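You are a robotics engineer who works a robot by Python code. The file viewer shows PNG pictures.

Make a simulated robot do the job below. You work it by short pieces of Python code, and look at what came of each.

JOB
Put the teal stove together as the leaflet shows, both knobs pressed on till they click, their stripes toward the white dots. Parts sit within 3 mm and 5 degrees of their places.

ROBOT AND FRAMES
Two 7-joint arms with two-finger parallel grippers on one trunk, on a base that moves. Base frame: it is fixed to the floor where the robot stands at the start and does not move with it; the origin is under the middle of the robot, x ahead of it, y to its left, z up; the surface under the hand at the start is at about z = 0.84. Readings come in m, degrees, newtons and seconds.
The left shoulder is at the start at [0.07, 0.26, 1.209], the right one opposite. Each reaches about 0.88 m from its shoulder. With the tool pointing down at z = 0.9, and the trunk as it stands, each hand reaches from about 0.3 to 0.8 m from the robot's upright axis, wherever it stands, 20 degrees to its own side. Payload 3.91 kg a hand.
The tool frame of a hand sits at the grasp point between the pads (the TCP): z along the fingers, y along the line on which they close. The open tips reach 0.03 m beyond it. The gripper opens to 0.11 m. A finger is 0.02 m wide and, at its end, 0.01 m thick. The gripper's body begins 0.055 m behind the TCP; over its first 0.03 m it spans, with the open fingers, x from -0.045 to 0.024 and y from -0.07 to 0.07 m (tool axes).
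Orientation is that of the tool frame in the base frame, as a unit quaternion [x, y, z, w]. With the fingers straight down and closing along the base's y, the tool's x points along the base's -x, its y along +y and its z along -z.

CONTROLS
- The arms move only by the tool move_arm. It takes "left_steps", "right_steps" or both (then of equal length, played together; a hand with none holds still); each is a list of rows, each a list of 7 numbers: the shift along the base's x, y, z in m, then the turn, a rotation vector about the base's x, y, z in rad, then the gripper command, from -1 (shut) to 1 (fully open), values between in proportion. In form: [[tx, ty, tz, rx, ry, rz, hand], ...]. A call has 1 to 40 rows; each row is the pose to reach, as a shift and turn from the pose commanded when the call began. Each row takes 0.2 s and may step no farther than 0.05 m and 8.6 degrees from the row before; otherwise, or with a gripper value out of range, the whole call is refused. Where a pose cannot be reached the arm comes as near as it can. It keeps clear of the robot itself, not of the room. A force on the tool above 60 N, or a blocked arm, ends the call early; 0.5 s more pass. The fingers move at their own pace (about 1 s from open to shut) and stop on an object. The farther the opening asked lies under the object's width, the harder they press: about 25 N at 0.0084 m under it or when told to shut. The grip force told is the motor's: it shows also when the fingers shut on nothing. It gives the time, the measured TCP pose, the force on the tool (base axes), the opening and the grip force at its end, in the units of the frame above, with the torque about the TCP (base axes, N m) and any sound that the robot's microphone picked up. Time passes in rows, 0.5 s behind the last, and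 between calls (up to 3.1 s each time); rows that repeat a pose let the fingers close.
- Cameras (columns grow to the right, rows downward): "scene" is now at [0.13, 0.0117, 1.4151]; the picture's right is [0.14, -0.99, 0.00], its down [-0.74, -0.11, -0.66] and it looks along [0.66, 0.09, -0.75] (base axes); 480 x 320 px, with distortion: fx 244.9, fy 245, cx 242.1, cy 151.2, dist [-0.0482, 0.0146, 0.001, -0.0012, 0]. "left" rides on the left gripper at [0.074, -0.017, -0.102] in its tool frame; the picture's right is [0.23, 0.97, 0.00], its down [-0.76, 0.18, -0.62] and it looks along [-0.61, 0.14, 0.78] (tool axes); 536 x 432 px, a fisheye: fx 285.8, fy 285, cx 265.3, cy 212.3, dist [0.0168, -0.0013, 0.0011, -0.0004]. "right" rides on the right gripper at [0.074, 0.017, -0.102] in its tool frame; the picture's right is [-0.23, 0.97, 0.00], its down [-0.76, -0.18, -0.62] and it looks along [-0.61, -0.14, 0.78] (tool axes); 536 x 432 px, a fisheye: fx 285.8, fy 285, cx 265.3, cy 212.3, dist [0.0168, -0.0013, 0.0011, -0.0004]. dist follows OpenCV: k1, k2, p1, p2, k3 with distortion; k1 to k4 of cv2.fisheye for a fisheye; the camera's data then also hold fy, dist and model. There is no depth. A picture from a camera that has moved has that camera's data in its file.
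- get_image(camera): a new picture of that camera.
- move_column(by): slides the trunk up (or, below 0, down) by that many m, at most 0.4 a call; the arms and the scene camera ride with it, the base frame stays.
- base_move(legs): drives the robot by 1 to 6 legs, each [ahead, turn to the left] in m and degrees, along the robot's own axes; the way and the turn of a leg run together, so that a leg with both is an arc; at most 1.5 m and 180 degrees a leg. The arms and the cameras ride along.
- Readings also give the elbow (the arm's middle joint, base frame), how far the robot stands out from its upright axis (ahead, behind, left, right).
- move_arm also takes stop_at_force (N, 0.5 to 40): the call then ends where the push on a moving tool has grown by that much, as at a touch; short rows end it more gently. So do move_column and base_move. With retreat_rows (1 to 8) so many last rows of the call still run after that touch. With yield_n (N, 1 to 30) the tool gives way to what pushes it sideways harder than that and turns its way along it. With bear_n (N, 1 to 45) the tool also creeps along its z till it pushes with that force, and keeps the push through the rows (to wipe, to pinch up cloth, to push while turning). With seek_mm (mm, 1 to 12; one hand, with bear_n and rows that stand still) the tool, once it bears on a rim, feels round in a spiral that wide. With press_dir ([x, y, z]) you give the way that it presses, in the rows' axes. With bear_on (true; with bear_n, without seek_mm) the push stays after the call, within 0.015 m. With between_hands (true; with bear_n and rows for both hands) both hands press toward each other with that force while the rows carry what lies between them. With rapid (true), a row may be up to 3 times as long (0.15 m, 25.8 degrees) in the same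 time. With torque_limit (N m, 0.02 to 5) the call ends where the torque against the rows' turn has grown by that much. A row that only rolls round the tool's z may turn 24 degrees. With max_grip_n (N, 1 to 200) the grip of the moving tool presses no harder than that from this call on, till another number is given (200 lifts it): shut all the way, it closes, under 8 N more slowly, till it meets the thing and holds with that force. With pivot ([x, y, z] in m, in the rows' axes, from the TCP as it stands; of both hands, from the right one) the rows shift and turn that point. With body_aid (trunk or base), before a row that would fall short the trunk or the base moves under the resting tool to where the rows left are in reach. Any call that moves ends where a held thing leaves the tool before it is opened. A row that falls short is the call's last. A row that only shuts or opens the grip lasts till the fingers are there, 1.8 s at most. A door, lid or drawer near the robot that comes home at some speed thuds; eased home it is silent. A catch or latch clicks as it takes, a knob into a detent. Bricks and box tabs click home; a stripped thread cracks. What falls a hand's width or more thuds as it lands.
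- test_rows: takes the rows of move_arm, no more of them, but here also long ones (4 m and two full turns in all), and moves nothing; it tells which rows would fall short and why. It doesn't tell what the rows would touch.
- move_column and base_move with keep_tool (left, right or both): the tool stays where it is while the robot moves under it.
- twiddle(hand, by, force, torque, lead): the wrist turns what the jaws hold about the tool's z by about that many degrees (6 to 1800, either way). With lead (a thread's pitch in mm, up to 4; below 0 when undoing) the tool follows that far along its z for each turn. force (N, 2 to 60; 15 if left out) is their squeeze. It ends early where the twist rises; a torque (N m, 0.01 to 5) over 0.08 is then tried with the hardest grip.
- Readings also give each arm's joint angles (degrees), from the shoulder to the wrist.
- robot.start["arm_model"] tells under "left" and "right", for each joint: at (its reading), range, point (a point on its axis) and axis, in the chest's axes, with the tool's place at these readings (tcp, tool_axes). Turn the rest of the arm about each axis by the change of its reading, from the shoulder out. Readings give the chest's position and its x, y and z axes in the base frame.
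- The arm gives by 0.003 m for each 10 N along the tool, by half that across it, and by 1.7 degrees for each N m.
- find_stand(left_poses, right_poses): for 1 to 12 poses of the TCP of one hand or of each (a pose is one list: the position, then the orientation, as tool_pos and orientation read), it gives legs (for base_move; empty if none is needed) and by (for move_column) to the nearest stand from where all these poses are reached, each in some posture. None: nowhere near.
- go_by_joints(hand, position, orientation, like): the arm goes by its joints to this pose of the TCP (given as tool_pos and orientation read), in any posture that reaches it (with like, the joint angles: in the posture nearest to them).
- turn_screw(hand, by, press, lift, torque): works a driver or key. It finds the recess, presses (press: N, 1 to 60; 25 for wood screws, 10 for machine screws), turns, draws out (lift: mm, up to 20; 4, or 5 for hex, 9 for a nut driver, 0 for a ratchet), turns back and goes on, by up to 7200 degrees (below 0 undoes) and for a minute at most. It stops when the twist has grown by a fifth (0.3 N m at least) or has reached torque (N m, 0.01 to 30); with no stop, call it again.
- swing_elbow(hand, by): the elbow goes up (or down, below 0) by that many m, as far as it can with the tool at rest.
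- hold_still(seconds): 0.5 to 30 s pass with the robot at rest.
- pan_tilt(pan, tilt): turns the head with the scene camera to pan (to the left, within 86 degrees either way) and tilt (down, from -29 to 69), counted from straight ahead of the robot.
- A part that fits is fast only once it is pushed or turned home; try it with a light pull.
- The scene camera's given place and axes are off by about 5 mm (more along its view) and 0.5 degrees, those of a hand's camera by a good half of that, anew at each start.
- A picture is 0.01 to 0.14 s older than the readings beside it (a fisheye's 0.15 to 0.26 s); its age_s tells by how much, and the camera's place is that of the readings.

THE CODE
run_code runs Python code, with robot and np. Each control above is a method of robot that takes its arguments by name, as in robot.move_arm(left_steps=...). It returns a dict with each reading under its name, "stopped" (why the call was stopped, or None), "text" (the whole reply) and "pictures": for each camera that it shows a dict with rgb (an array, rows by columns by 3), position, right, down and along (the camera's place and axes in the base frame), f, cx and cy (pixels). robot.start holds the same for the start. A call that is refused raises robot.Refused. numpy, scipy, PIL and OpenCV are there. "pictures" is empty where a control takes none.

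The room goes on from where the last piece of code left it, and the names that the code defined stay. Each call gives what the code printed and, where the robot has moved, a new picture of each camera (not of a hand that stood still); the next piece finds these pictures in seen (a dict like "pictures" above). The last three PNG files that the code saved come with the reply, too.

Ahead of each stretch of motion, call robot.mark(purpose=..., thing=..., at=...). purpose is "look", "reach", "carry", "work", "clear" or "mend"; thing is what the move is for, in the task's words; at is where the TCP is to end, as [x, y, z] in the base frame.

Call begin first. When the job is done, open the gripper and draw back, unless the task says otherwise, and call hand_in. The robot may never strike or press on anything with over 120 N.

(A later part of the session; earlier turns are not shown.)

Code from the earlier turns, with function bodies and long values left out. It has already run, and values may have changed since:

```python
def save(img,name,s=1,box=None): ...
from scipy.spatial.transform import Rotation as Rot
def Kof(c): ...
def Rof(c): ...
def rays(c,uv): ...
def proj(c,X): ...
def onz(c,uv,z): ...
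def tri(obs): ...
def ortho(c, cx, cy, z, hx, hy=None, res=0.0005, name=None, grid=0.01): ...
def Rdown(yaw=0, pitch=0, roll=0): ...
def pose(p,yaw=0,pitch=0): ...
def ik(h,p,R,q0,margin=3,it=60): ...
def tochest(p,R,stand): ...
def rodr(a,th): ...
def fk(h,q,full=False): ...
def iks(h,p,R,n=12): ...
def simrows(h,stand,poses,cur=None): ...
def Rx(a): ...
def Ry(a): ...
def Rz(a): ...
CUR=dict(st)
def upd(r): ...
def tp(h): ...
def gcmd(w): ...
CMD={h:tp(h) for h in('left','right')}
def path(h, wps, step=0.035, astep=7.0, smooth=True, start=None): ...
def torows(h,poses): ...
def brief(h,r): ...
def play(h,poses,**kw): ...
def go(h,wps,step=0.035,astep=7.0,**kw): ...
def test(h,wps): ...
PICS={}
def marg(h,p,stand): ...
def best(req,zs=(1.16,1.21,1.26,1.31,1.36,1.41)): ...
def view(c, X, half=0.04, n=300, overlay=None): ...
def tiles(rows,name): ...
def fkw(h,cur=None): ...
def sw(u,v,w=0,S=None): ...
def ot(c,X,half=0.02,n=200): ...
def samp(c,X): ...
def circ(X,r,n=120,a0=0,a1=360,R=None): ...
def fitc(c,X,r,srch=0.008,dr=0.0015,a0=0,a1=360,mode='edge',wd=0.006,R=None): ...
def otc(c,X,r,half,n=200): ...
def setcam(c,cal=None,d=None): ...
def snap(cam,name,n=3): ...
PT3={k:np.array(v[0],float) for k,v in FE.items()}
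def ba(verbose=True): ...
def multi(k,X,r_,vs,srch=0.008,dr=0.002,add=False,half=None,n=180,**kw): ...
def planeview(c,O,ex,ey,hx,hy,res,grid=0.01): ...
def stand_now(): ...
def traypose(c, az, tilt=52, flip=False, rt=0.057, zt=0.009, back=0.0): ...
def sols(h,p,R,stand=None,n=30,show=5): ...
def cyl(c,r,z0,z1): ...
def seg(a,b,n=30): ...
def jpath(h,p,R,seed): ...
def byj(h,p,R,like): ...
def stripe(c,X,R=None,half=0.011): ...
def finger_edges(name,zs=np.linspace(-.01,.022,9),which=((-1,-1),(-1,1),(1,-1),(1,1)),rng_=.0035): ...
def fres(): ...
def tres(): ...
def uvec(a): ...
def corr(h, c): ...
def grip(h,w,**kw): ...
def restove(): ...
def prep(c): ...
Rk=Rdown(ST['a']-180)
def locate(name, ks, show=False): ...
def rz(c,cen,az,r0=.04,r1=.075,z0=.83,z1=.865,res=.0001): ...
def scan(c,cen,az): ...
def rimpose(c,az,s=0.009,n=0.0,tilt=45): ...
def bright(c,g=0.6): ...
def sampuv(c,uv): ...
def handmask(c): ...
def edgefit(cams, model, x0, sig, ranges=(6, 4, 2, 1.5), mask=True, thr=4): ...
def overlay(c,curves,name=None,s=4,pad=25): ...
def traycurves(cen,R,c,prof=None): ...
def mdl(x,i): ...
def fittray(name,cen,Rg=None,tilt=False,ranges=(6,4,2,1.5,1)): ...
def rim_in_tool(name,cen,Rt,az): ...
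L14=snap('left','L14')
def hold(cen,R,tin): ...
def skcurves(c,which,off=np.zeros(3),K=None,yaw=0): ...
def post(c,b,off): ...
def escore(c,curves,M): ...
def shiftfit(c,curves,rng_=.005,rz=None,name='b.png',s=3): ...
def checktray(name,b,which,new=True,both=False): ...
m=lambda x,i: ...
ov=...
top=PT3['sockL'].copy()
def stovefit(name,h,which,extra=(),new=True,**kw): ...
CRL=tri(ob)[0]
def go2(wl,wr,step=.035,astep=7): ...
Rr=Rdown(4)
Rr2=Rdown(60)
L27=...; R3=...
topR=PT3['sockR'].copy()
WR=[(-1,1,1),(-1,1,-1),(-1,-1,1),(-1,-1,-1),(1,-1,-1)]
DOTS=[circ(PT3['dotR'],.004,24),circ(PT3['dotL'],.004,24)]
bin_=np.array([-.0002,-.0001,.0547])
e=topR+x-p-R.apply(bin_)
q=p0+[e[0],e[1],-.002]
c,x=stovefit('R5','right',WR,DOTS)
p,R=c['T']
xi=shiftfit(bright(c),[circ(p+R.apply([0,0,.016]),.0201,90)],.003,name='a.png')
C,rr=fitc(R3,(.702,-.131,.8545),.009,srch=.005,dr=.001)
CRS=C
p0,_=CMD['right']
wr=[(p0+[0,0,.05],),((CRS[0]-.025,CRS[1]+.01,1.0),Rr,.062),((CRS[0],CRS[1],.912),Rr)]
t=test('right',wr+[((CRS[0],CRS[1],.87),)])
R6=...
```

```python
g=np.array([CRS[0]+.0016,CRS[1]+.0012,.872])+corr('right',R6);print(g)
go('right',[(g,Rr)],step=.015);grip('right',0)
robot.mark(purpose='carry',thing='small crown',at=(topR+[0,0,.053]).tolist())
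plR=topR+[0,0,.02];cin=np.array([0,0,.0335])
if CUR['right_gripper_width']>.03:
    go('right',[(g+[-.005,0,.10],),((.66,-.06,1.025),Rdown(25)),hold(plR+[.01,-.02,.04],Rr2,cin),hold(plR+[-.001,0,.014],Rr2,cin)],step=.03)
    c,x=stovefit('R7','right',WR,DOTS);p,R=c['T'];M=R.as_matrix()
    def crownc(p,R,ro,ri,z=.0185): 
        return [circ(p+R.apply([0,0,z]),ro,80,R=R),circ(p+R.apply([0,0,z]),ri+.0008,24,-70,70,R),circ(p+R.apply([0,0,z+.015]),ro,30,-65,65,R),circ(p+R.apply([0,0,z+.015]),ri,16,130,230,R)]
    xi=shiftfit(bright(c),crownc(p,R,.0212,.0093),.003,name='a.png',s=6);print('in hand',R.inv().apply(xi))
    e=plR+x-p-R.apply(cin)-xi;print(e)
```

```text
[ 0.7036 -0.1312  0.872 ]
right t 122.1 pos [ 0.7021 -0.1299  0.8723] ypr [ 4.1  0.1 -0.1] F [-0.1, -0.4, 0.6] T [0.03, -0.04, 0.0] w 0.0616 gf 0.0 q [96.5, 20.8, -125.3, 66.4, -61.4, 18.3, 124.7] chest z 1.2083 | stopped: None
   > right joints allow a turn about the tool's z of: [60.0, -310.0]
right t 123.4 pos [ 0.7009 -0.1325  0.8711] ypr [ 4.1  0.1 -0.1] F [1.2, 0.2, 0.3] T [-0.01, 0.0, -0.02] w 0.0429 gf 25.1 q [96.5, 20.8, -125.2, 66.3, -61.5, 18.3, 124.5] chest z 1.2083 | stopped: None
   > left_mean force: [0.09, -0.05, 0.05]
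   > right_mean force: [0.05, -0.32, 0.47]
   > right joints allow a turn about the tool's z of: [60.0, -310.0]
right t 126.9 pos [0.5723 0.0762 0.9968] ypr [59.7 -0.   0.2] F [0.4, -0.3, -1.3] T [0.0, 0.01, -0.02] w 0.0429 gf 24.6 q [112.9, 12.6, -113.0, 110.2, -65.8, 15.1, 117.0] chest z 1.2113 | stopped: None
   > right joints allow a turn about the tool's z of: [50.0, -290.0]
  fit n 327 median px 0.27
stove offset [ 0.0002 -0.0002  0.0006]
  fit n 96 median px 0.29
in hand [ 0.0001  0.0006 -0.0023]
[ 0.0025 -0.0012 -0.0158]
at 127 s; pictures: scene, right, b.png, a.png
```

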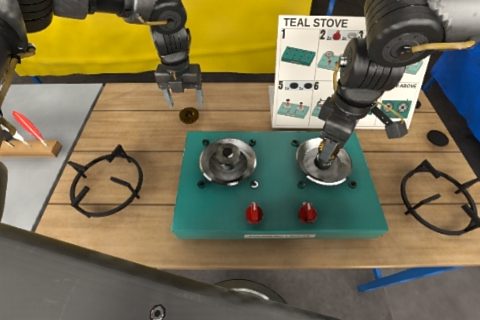

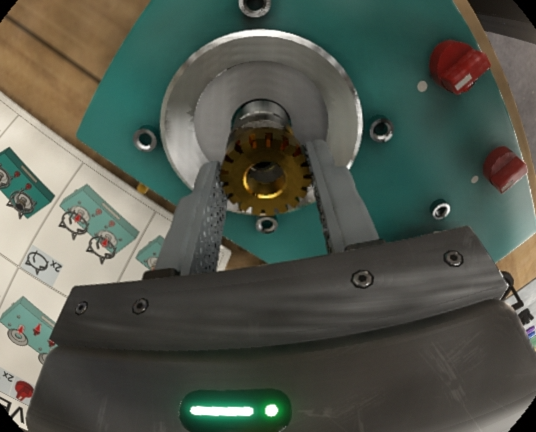

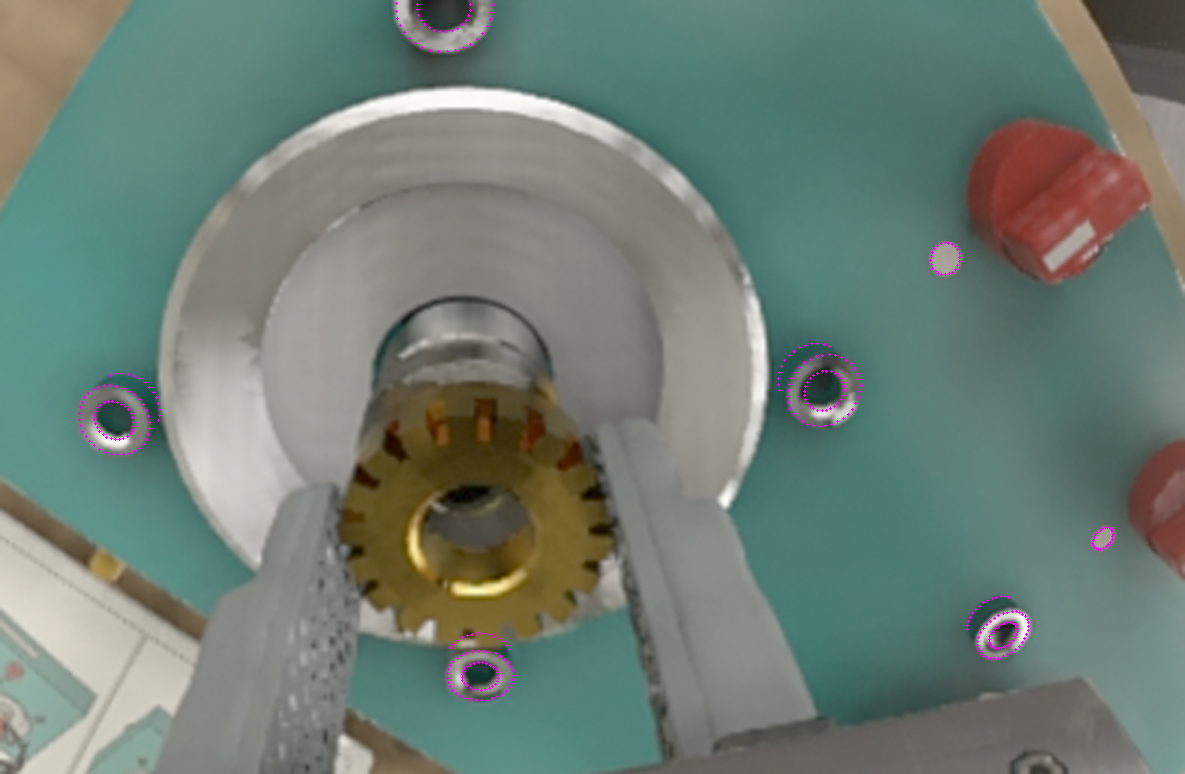

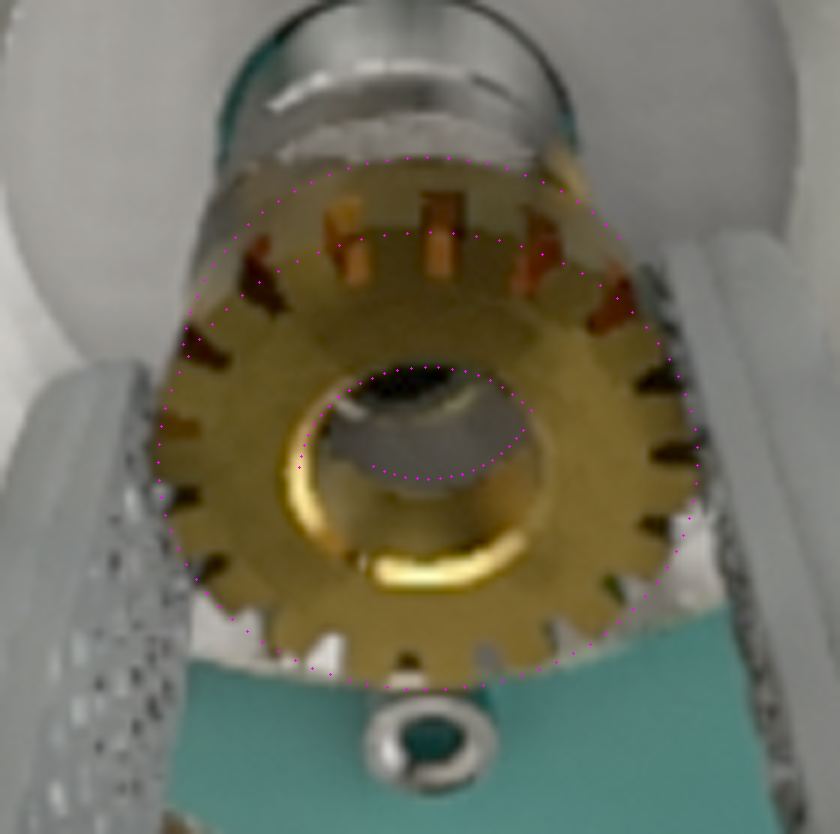

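```python
xi=shiftfit(bright(c),crownc(p,R,.022,.0098),.003,.001,name='c.png',s=6);print('in hand',R.inv().apply(xi))
cin=np.array([0,0,.0335])+R.inv().apply(xi)
e=plR+x-p-R.apply(cin);print(e)
p0,_=CMD['right'];q=p0+[e[0],e[1],-.004]
if np.linalg.norm(e[:2])<.005:
    r=go('right',[(q,),(q-[0,0,.015],)],step=.003,stop_at_force=4)
    c,x=stovefit('R8','right',WR,DOTS);p,R=c['T']
    xi=shiftfit(bright(c),crownc(p,R,.022,.0098),.003,.001,name='a.png',s=6);print('in hand',R.inv().apply(xi))
    print('crown to seat',plR+x-p-R.apply([0,0,.0335])-xi)
```

```text
fit n 107 median px 0.33
in hand [-0.0015 -0.0004  0.0009]
[ 0.0008 -0.0021 -0.0126]
right t 128.8 pos [0.5711 0.0729 0.984 ] ypr [59.7 -0.   0.2] F [-0.4, 1.2, 0.8] T [0.0, 0.0, -0.01] w 0.0428 gf 25.3 q [111.3, 12.6, -113.5, 110.0, -65.5, 13.5, 116.6] chest z 1.2111 | stopped: stopped in row 7 (right hand): the force on the tool changed by as much as was asked; the commanded pose now lies on the row's line, as far along as the tool got
   > right joints allow a turn about the tool's z of: [60.0, -290.0]
   > stopped in row 7 (right hand): the force on the tool changed by as much as was asked; the commanded pose now lies on the row's line, as far along as the tool got
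  fit n 278 median px 0.26
stove offset [-0.0008  0.0002  0.0012]
  fit n 113 median px 0.29
in hand [-0.0017 -0.0005  0.0014]
crown to seat [ 0.0006 -0.      0.0011]
at 129 s; pictures: scene, right, c.png, b.png, a.png
```

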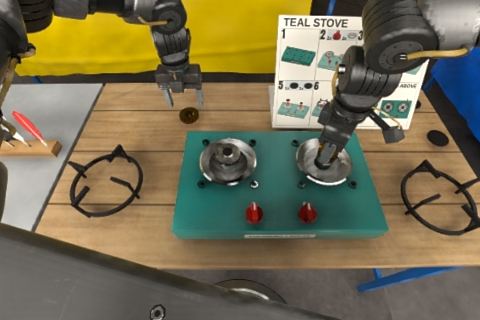

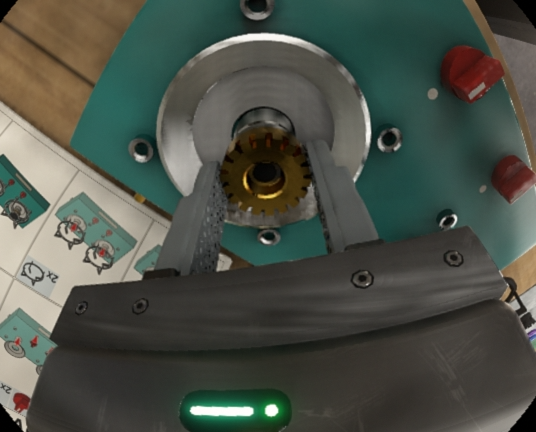

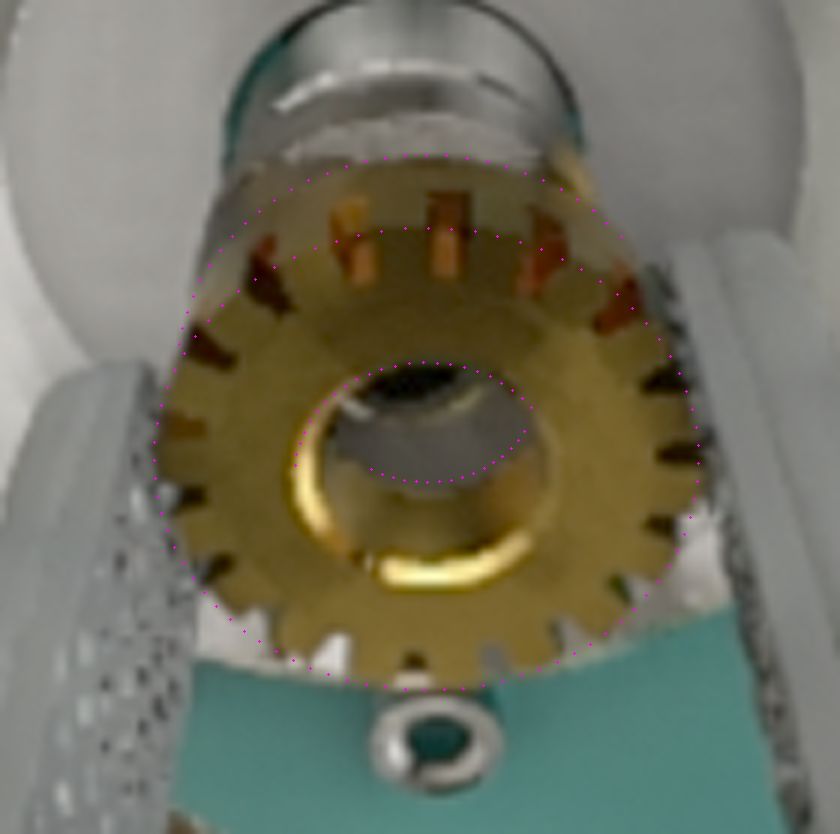

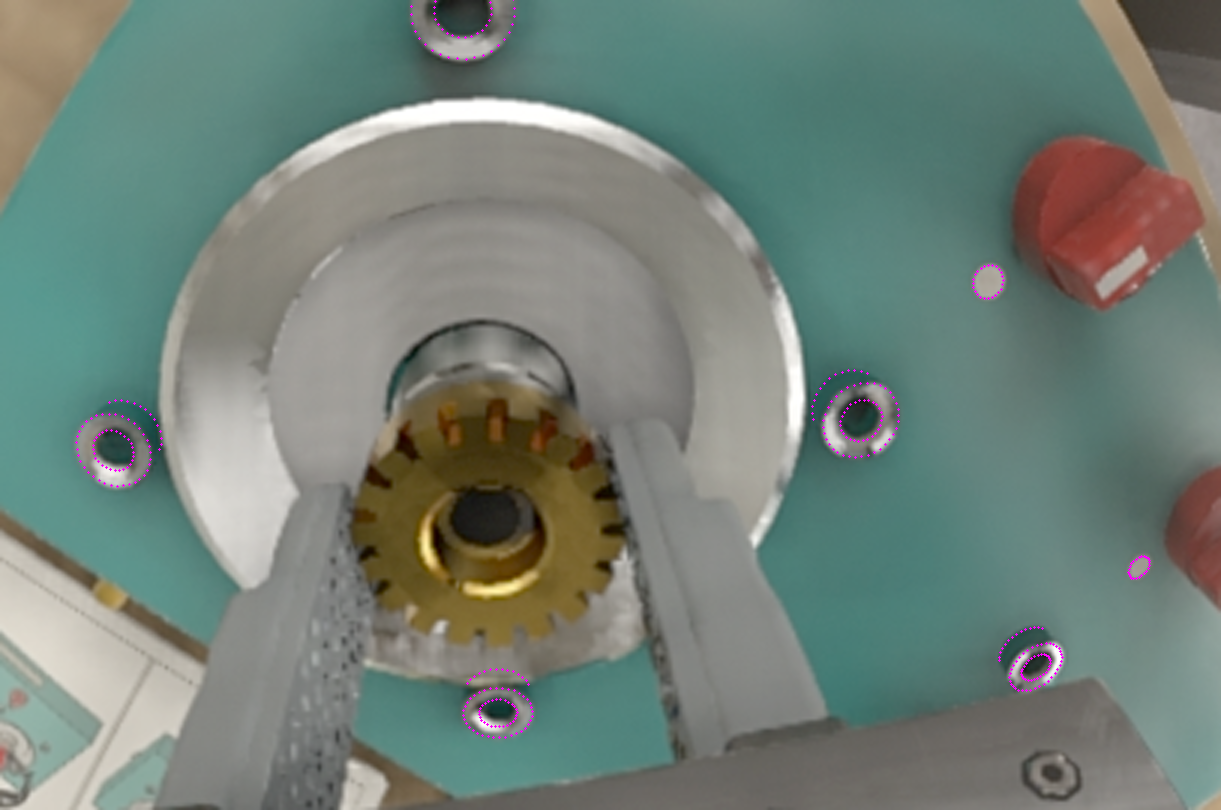

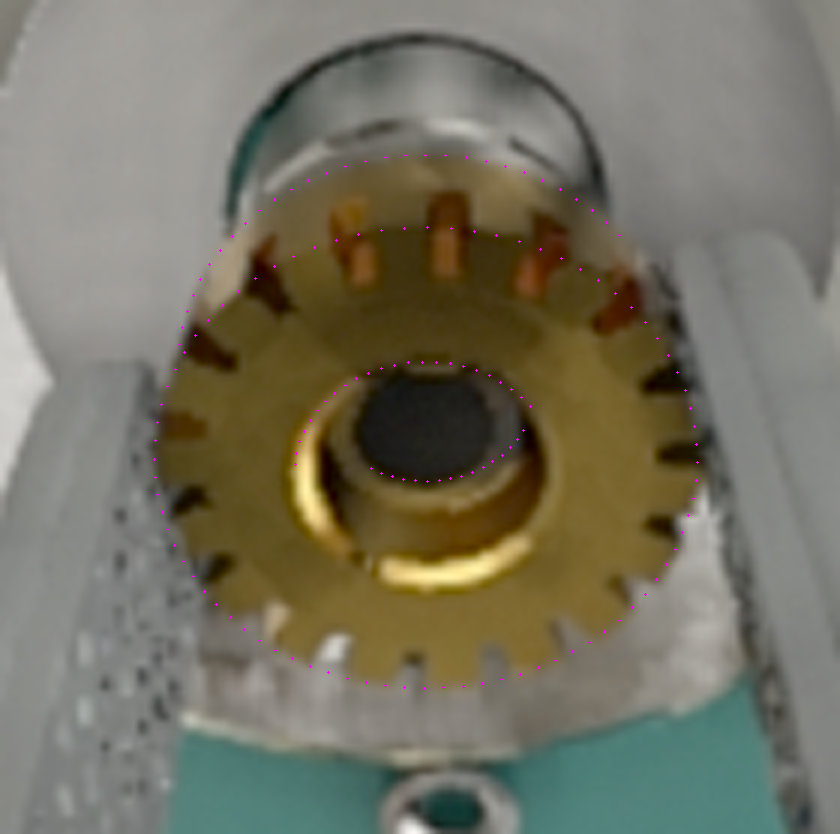

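```python
req2=[('right',(0.881,-0.332,0.868)),('right',(0.881,-0.332,0.92)),('right',(0.558,0.299,1.0)),('right',(0.577,0.03,1.02)),('right',(0.539,-0.263,0.92)),('right',(0.539,-0.263,1.04)),('left',(0.553,0.587,0.92)),('left',(0.595,0.266,1.05))]
best(req2)
p0,_=CMD['right'];CMD['right']=(p0,Rr2)
wr=[(p0+[0,0,.045],),((.53,-.08,1.08),Rdown(66),.08)]
t=test('right',wr)
robot.mark(purpose='clear',thing='small crown',at=[.53,-.08,1.08])
grip('right',.058)
if 'short' not in t:
    go('right',wr,step=.03)
    g=np.array([CRL[0]+.0003,CRL[1]+.0006,.872])+corr('left',L27);print(g)
    robot.mark(purpose='reach',thing='large crown',at=g.tolist())
    go('left',[(g,Rk)],step=.015);grip('left',0)
    plL=top+[0,0,.02];cin=np.array([0,0,.0335])
    robot.mark(purpose='carry',thing='large crown',at=(plL+[0,0,.0335]).tolist())
    if CUR['left_gripper_width']>.05:
        go('left',[(g+[-.005,0,.10],),((.68,.39,1.025),),hold(plL+[.015,.01,.04],Rk,cin),hold(plL+[0,0,.014],Rk,cin)],step=.03)
        WLL=[(1,1,1),(1,1,-1),(-1,1,1),(-1,-1,1)]
        c,x=stovefit('L28','left',WLL,DOTS[1:]);p,R=c['T']
        xi=shiftfit(bright(c),crownc(p,R,.03,.0133)[:3],.003,.001,name='a.png',s=5);print('in hand',R.inv().apply(xi))
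        e=plL+x-p-R.apply(cin)-xi;print(e)
```

```text
[0.17 0.11 7.   1.16] [ 0.001  0.004 -0.001  0.061  0.002  0.001  0.099  0.119]
[0.19 0.14 4.   1.21] [ 0.     0.005 -0.003  0.043  0.022 -0.006  0.079  0.091]
[0.2   0.155 4.    1.26 ] [-0.007  0.009  0.009  0.03   0.042 -0.004  0.082  0.086]
[0.2   0.155 7.    1.31 ] [ 0.004  0.013  0.025  0.03   0.058 -0.001  0.114  0.104]
[ 0.17  0.11 16.    1.36] [0.003 0.02  0.052 0.049 0.056 0.003 0.155 0.153]
[ 0.2   0.11 16.    1.41] [0.012 0.03  0.043 0.052 0.073 0.012 0.105 0.156]
every row is in reach
right t 129.4 pos [0.5714 0.0729 0.9838] ypr [59.7 -0.   0.2] F [0.6, -0.3, -0.1] T [0.01, 0.01, -0.03] w 0.0574 gf 0.1 q [111.3, 12.6, -113.6, 109.9, -65.5, 13.5, 116.6] chest z 1.2111 | stopped: None
   > left_mean force: [0.55, 0.18, -0.1]
   > right_mean force: [0.03, 0.39, -0.04]
   > right joints allow a turn about the tool's z of: [60.0, -290.0]
right t 131.7 pos [ 0.5306 -0.0798  1.08  ] ypr [66.   0.1 -0.1] F [-0.4, -0.5, -0.1] T [0.05, -0.01, 0.02] w 0.0784 gf 0.0 q [127.8, 35.7, -117.8, 120.1, -71.1, 23.8, 95.4] chest z 1.209 | stopped: None
   > right joints allow a turn about the tool's z of: [70.0, -270.0]
[0.7624 0.4416 0.8709]
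left t 133.0 pos [0.7619 0.4438 0.8704] ypr [-176.     0.2   -0. ] F [0.7, -0.3, 0.1] T [0.0, 0.0, -0.01] w 0.0779 gf 0.1 q [98.5, 27.1, -126.4, 78.3, -59.4, 14.0, -24.0] chest z 1.2091 | stopped: None
   > left joints allow a turn about the tool's z of: [150.0, -210.0]
left t 134.2 pos [0.7634 0.4438 0.8708] ypr [-176.     0.1   -0. ] F [0.0, 0.0, -0.1] T [-0.01, -0.02, -0.06] w 0.059 gf 24.7 q [98.5, 27.1, -126.4, 78.1, -59.4, 14.0, -24.0] chest z 1.2091 | stopped: None
   > left_mean force: [-0.1, 0.15, 0.47]
   > right_mean force: [-0.35, 0.0, -0.04]
   > left joints allow a turn about the tool's z of: [150.0, -210.0]
left t 137.5 pos [0.5573 0.3019 0.9986] ypr [-176.     0.2   -0.1] F [0.3, 0.5, -1.4] T [-0.01, 0.02, 0.01] w 0.059 gf 25.8 q [113.6, 17.7, -110.8, 124.1, -66.5, 11.6, 28.2] chest z 1.2105 | stopped: None
   > left joints allow a turn about the tool's z of: [200.0, -140.0]
  fit n 293 median px 0.25
stove offset [-0.     -0.0016  0.0007]
  fit n 90 median px 0.3
in hand [ 0.0001  0.0004 -0.001 ]
[-0.0006 -0.0045 -0.0166]
at 138 s; pictures: scene, right, left, b.png, a.png
```

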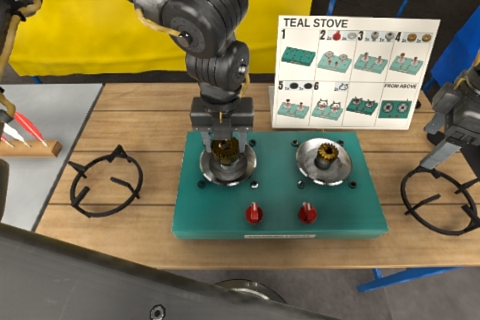

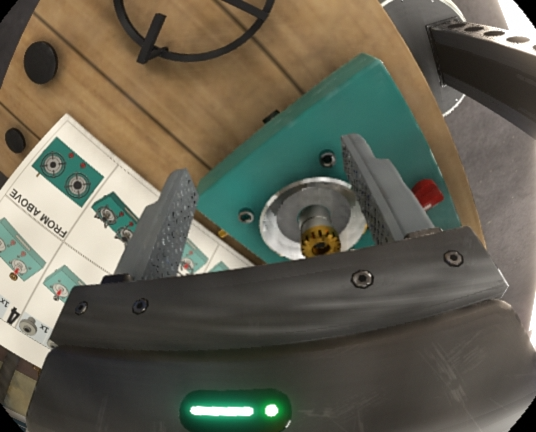

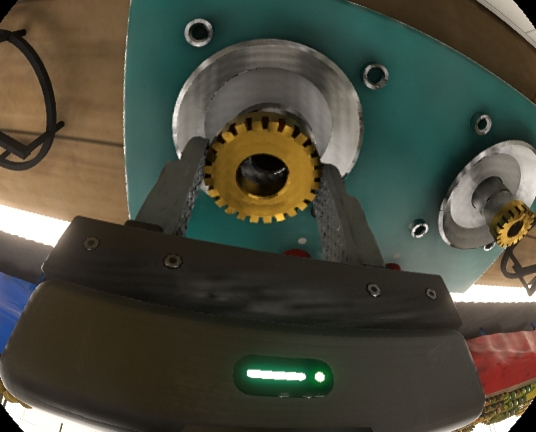

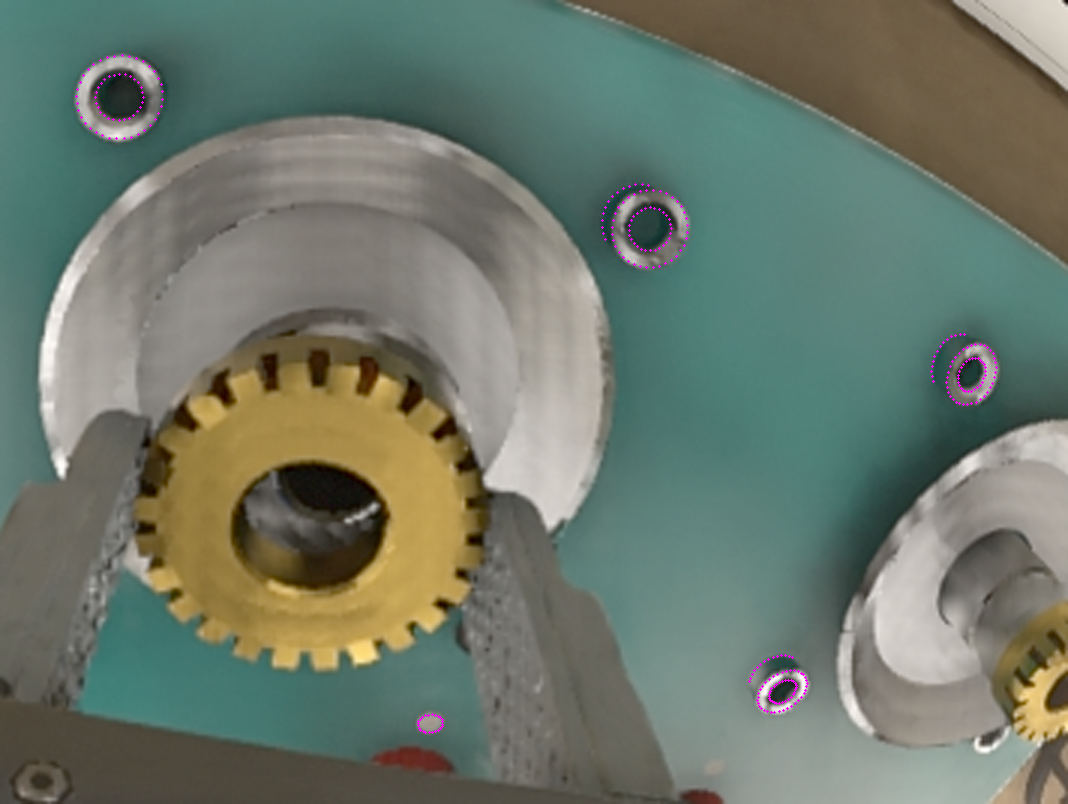

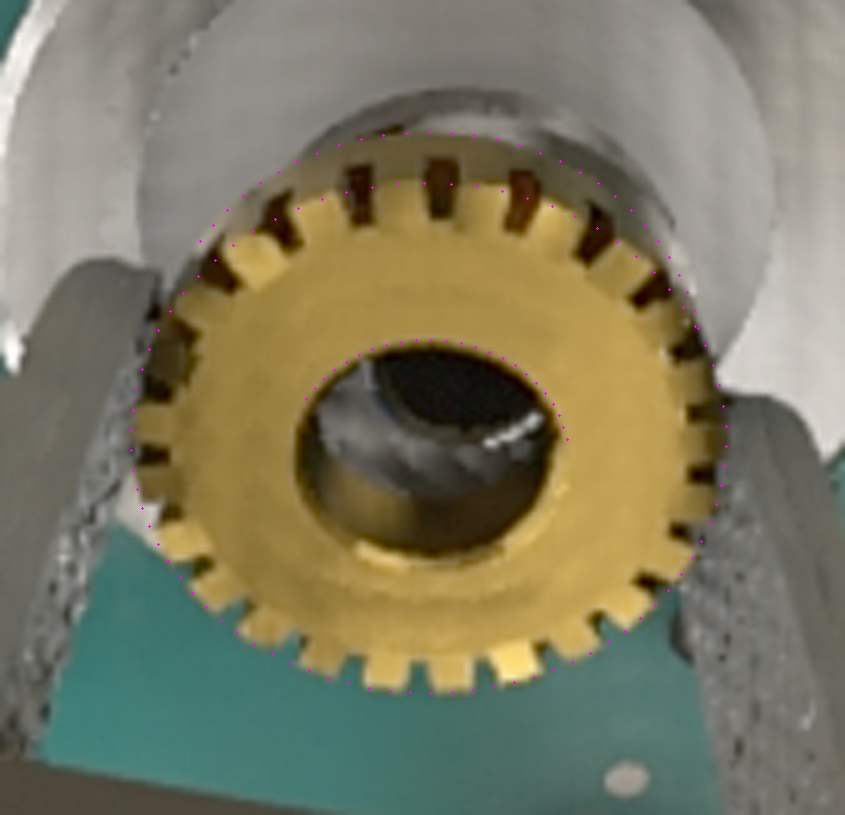

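```python
cin=np.array([0,0,.0335])+R.inv().apply(xi)
p0,_=CMD['left'];go('left',[(p0+[e[0],e[1]*.9,-.007],)],step=.005)
c,x=stovefit('L29','left',WLL,DOTS[1:]);p,R=c['T'];e=plL+x-p-R.apply(cin);print(e)
p0,_=CMD['left'];q=p0+[e[0],e[1],-.002]
if np.linalg.norm(e[:2])<.003:
    r=go('left',[(q,),(q-[0,0,.012],)],step=.003,stop_at_force=4)
    c,x=stovefit('L30','left',WLL,[]);p,R=c['T']
    xi=shiftfit(bright(c),crownc(p,R,.03,.0133)[:3],.003,.001,name='a.png',s=5);print('in hand',R.inv().apply(xi))
    print('crown to seat',plL+x-p-R.apply([0,0,.0335])-xi)
```

```text
left t 138.4 pos [0.5575 0.2973 0.9912] ypr [-176.     0.1   -0. ] F [0.2, 0.3, -1.7] T [0.0, 0.01, -0.01] w 0.059 gf 24.9 q [112.5, 16.8, -111.1, 123.5, -66.4, 10.6, 28.4] chest z 1.2105 | stopped: None
   > left joints allow a turn about the tool's z of: [200.0, -140.0]
  fit n 258 median px 0.24
stove offset [-0.0013 -0.0025  0.0008]
[-0.0007 -0.0007 -0.009 ]
left t 140.0 pos [0.5568 0.2972 0.9828] ypr [-176.     0.1   -0. ] F [1.2, -0.2, 0.3] T [-0.01, 0.01, -0.03] w 0.059 gf 24.9 q [111.4, 16.6, -111.5, 123.3, -66.3, 9.3, 28.3] chest z 1.2105 | stopped: stopped in row 5 (left hand): the force on the tool changed by as much as was asked; the commanded pose now lies on the row's line, as far along as the tool got
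   > left joints allow a turn about the tool's z of: [200.0, -140.0]
   > stopped in row 5 (left hand): the force on the tool changed by as much as was asked; the commanded pose now lies on the row's line, as far along as the tool got
  fit n 268 median px 0.27
stove offset [-0.0006 -0.0012  0.0015]
  fit n 94 median px 0.36
in hand [ 0.      0.0003 -0.0012]
crown to seat [0.0001 0.0007 0.    ]
at 140 s; pictures: scene, left, b.png, a.png
```

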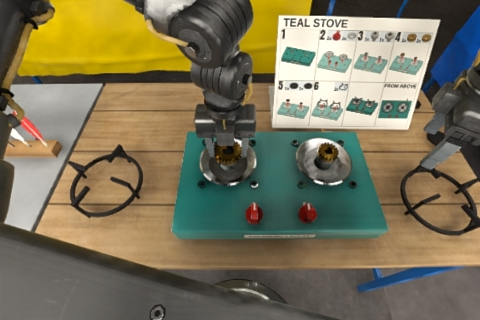

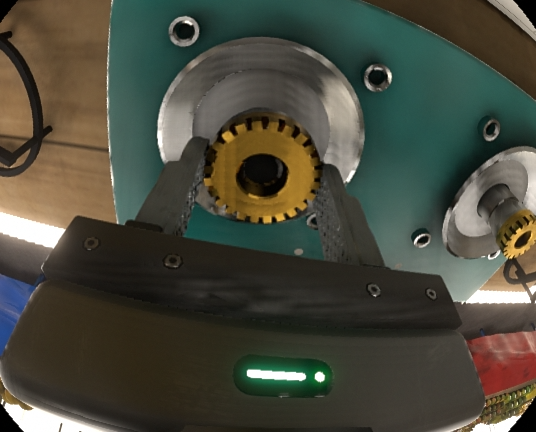

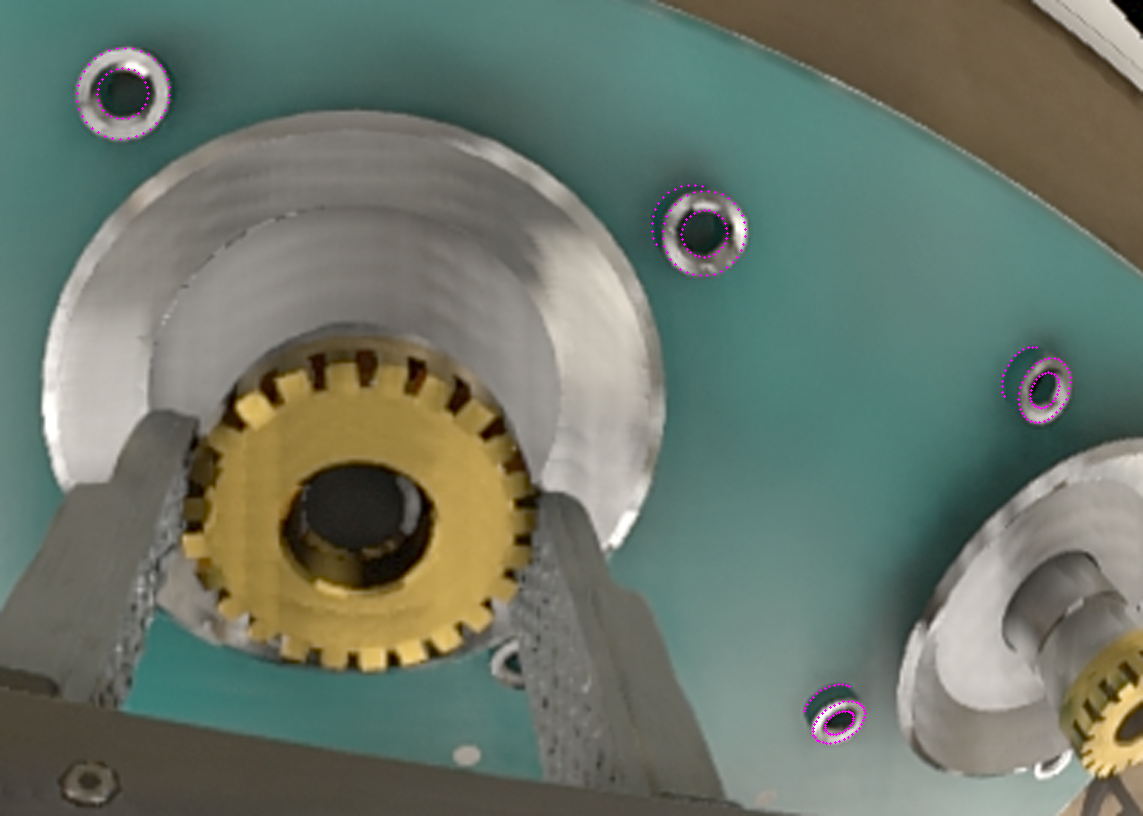

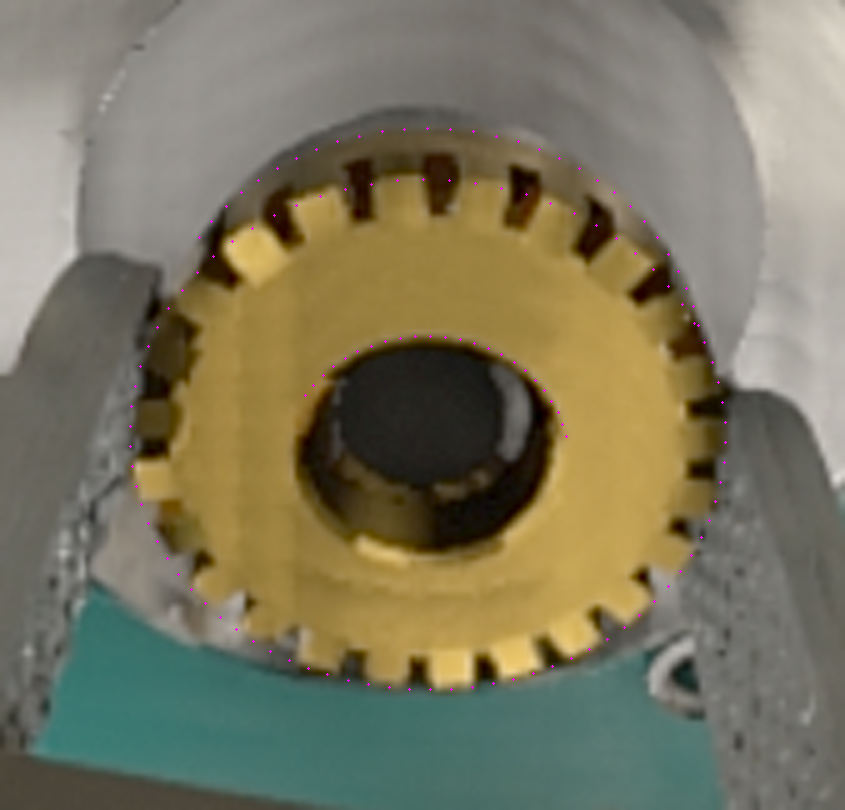

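```python
p0,_=CMD['left'];CMD['left']=(p0,Rk)
wl=[(p0+[0,0,.045],),((.612,.439,1.08),Rdown(-230),.035)]
t=test('left',wl)
robot.mark(purpose='clear',thing='large crown',at=[.612,.439,1.08])
grip('left',.075)
if 'short' not in t: go('left',wl,step=.03)
R9=snap('right','R9');L31=snap('left','L31');S10=snap('scene','S10')
rows=[multi('capL',PT3['capL'],.031,'R2 R3 R6 R9',dr=.001,srch=.004,n=250),multi('capS',(.878,-.288,.846),.023,'S0 R2 R9',dr=.001,srch=.006,n=250)]
rows.append([view(bright(PICS[v],.45),PT3['capL'],.04,500,[PT3['capL']*[1,1,0]+[0,0,z] for z in(.838,.843,.848,.853)]) for v in('R6','R3')]);tiles(rows,'a.png')
RS=Rdown(94,12)
for stand in[(0.18,0.085,25,1.209),(0.18,0.085,25,1.29),(0.17,0.095,22.5,1.29),(0.19,0.075,22.5,1.29),(0.18,0.085,28,1.29)]:
    seq=[((.73,-.31,.92),Rdown(94)),((.73,-.31,.87),Rdown(94)),((.72,-.29,1.0),Rdown(94)),((.62,.07,1.05),Rdown(105)),((.558,.299,1.04),Rdown(120)),((.558,.299,.99),Rdown(120)),((.56,.29,1.05),Rdown(120)),((.64,0,1.05),Rdown(105)),((.76,-.30,.98),RS),((.878,-.296,.92),RS),((.878,-.296,.87),RS),((.76,-.30,.98),RS),((.6,0,1.04),Rdown(130,12)),((.578,.07,.99),Rdown(130,12))]
    print(stand,simrows('right',stand,seq,CUR)['text'])
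```

```text
every row is in reach
left t 140.6 pos [0.557  0.2971 0.9827] ypr [-176.     0.1   -0. ] F [-0.2, 0.0, -0.3] T [-0.02, -0.01, -0.02] w 0.0751 gf 0.0 q [111.3, 16.6, -111.5, 123.3, -66.3, 9.3, 28.3] chest z 1.2105 | stopped: None
   > left_mean force: [-0.3, -0.07, -0.19]
   > right_mean force: [-0.09, -0.02, -0.36]
   > left joints allow a turn about the tool's z of: [200.0, -140.0]
left t 143.5 pos [0.6128 0.4376 1.0778] ypr [129.7   0.2   0.4] F [-0.6, 0.4, 0.2] T [0.02, -0.01, 0.0] w 0.0343 gf 0.1 q [129.1, 37.3, -120.0, 121.4, -70.1, 23.9, -50.7] chest z 1.2106 | stopped: None
   > left joints allow a turn about the tool's z of: [120.0, -220.0]
capL [ 0.7284 -0.3085  0.8525] r [0.0305 0.0296 0.0298 0.0299] res [0.9, 0.5, 1.4, 0.2]
capS [ 0.8818 -0.2884  0.8418] r [0.0242 0.0236 0.0241] res [0.4, 0.8, 0.7]
(0.18, 0.085, 25, 1.209) right hand would fall short: row 3, 4, 9, 12, 13 (row 3: joint 3, 5 at its end (1 is at the shoulder); short by 0.077 m and 0.0 degrees; another posture of the arm reaches the last pose; with body_aid the robot looks for a place from which the rows are in reach)
(0.18, 0.085, 25, 1.29) every row is in reach
(0.17, 0.095, 22.5, 1.29) every row is in reach
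(0.19, 0.075, 22.5, 1.29) every row is in reach
(0.18, 0.085, 28, 1.29) right hand would fall short: row 4, 5, 6, 7, 8, 11, 14 (row 4: joint 1, 2 at its end (1 is at the shoulder); short by 0.009 m and 0.0 degrees; another posture of the arm reaches the last pose; with body_aid the robot looks for a place from which the rows are in reach)
at 144 s; pictures: scene, left, a.png
```

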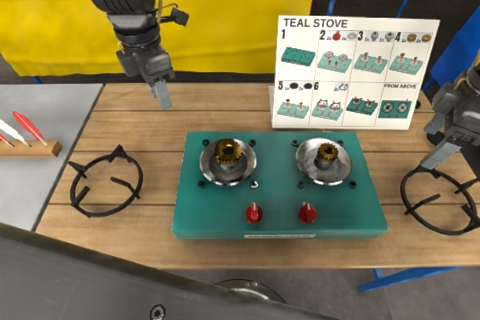

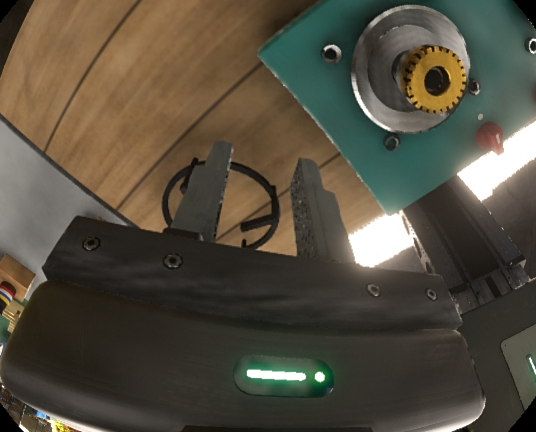

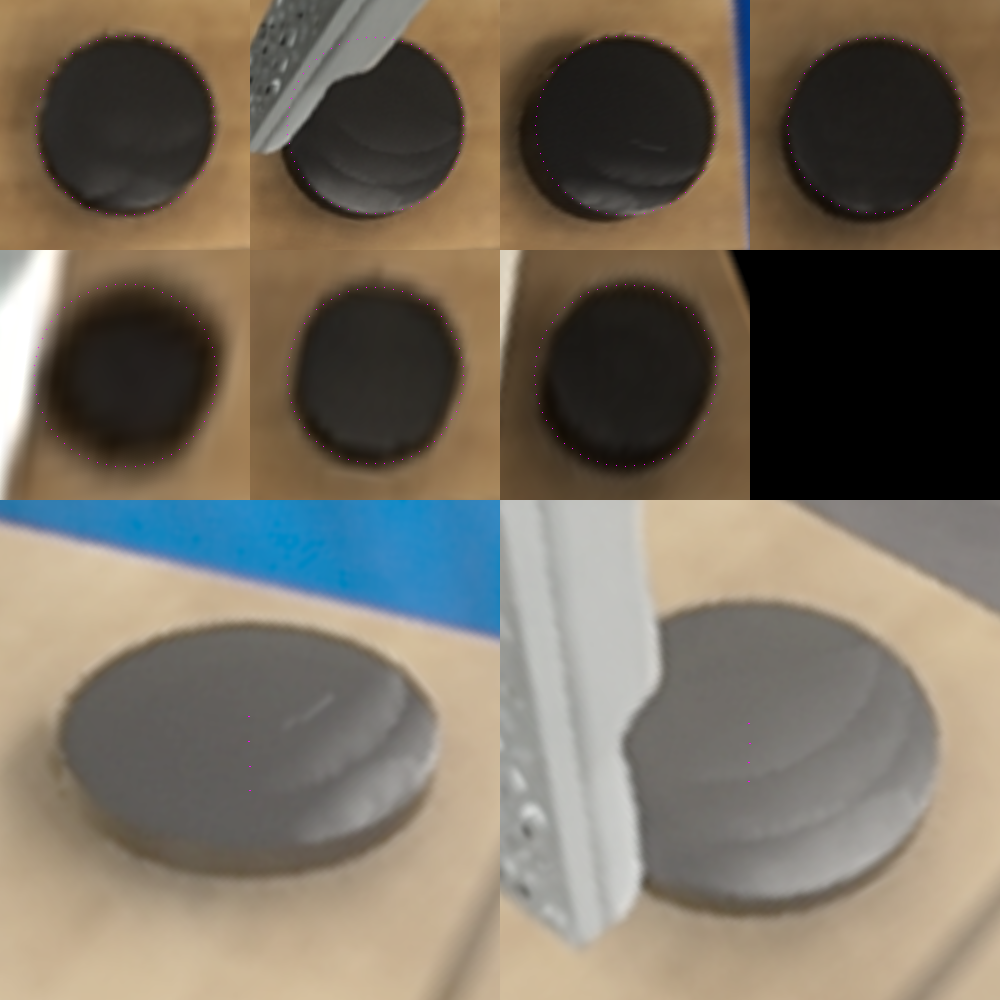

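```python
x0,y0,h0,_=stand_now();tx,ty,th=.182,.083,23.0
a=np.degrees(np.arctan2(ty-y0,tx-x0));legs=[[0,float(a-h0)],[float(np.hypot(tx-x0,ty-y0)),0],[0,float(th-a)]];print(legs)
robot.mark(purpose='reach',thing='large cap',at=[.73,-.31,.871])
r=upd(robot.move_column(by=0.09));print(r['stopped'])
r=upd(robot.base_move(legs=legs));print(r['text'])
r=upd(robot.pan_tilt(pan=-25,tilt=56))
for h in CMD: CMD[h]=tp(h)
```

```text
[[0, -60.79535248908967], [0.1751640374049422, 0], [0, 93.38578131318225]]
None
t: 153.4
left_tool_pos: [0.4916, 0.5049, 1.1697]
left_orientation: [0.989, -0.147, -0.001, 0.001]
left_ft_force: [-0.3, -0.3, -0.4]
left_torque: [-0.01, 0.03, -0.05]
left_gripper_width: 0.0343
left_gripper_force: 0.0
left_joint angles: [129.4, 37.1, -120.3, 121.5, -69.9, 23.8, -50.0]
left_elbow: [0.2964, 0.6381, 1.4902]
right_tool_pos: [0.7047, 0.0263, 1.1692]
right_orientation: [0.76, -0.65, 0.0, -0.001]
right_ft_force: [-0.2, -0.1, -0.8]
right_torque: [-0.01, 0.01, 0.0]
right_gripper_width: 0.0784
right_gripper_force: 0.0
right_joint angles: [127.6, 35.7, -117.6, 120.2, -71.3, 23.6, 95.5]
right_elbow: [0.6738, -0.2076, 1.4846]
trunk travel left (down, up): [-0.811, 0.129]
robot x, y, heading: [0.1817, 0.0818, 23.3]
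stands out: [0.545, 0.284, 0.544, 0.537]
chest position: [0.1815, 0.0811, 1.3005]
chest axes: [[0.9185, 0.3954, -0.0001], [-0.3954, 0.9185, 0.0006], [0.0004, -0.0005, 1.0]]
head pan, tilt: [14.0, 55.0]
at 155 s; pictures: scene, right, left
```

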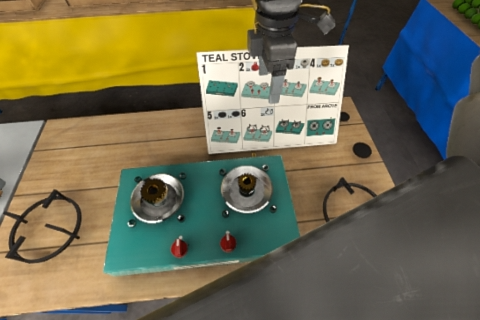

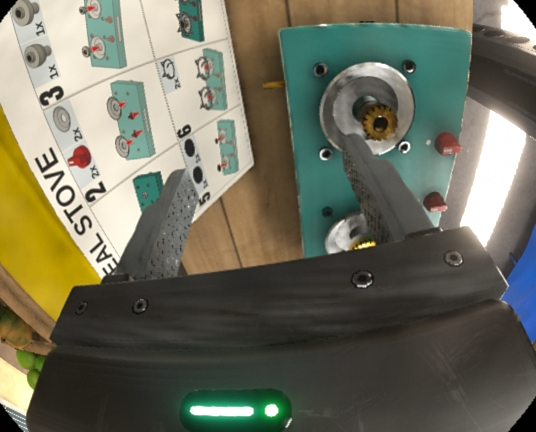

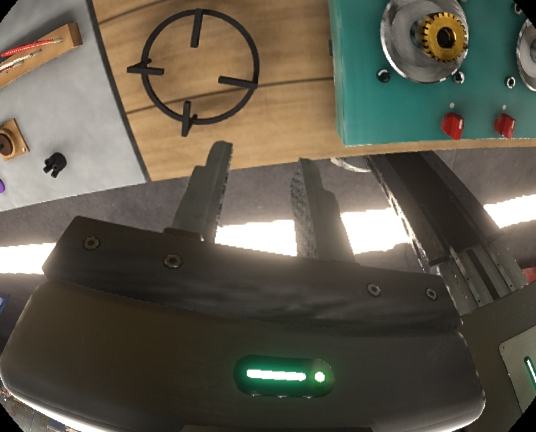

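```python
R10=snap('right','R10');L32=snap('left','L32');S11=snap('scene','S11')
CL=np.array([.7305,-.3105,.8495]);Rc=Rdown(94)
wr=[((.715,-.26,1.02),Rc,.08),((CL[0],CL[1],.96),),((CL[0],CL[1],.905),)]
t=test('right',wr+[((CL[0],CL[1],.87),)])
if 'short' not in t:
    go('right',wr)
    c=snap('right','R11')
    def capc(X,r_,c,R=None,th=.005):
        R=R or Rot.identity();d=R.inv().apply(c['position']-X);az=np.degrees(np.arctan2(d[1],d[0]))
        return [circ(X,r_,60,az+80,az+280,R),circ(X-R.apply([0,0,th]),r_,50,az-80,az+80,R),circ(X,r_,20,az-60,az+60,R)]
    x=shiftfit(bright(c,.5),capc(CL,.03,c),.004,.002,s=6);print(x,corr('right',c))
    x2=shiftfit(bright(c,.5),capc(np.array([.875,-.287,.8495]),.022,c),.006,.002,name='a.png',s=6);print(x2)
```

```text
every row is in reach
right t 158.5 pos [ 0.7277 -0.3102  0.9049] ypr [94.1 -0.1  0.1] F [-0.3, 0.4, 0.3] T [0.01, 0.0, 0.02] w 0.0784 gf 0.2 q [94.8, 81.3, -124.8, 102.3, -60.6, -5.4, 38.5] chest z 1.2993 | stopped: None
   > right joints allow a turn about the tool's z of: [130.0, -210.0]
  fit n 126 median px 0.13
[-0.0001  0.002   0.0016] [0.0009 0.0003 0.0004]
  fit n 127 median px 0.13
[0.0008 0.0007 0.0023]
at 158 s; pictures: scene, right, b.png, a.png
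```

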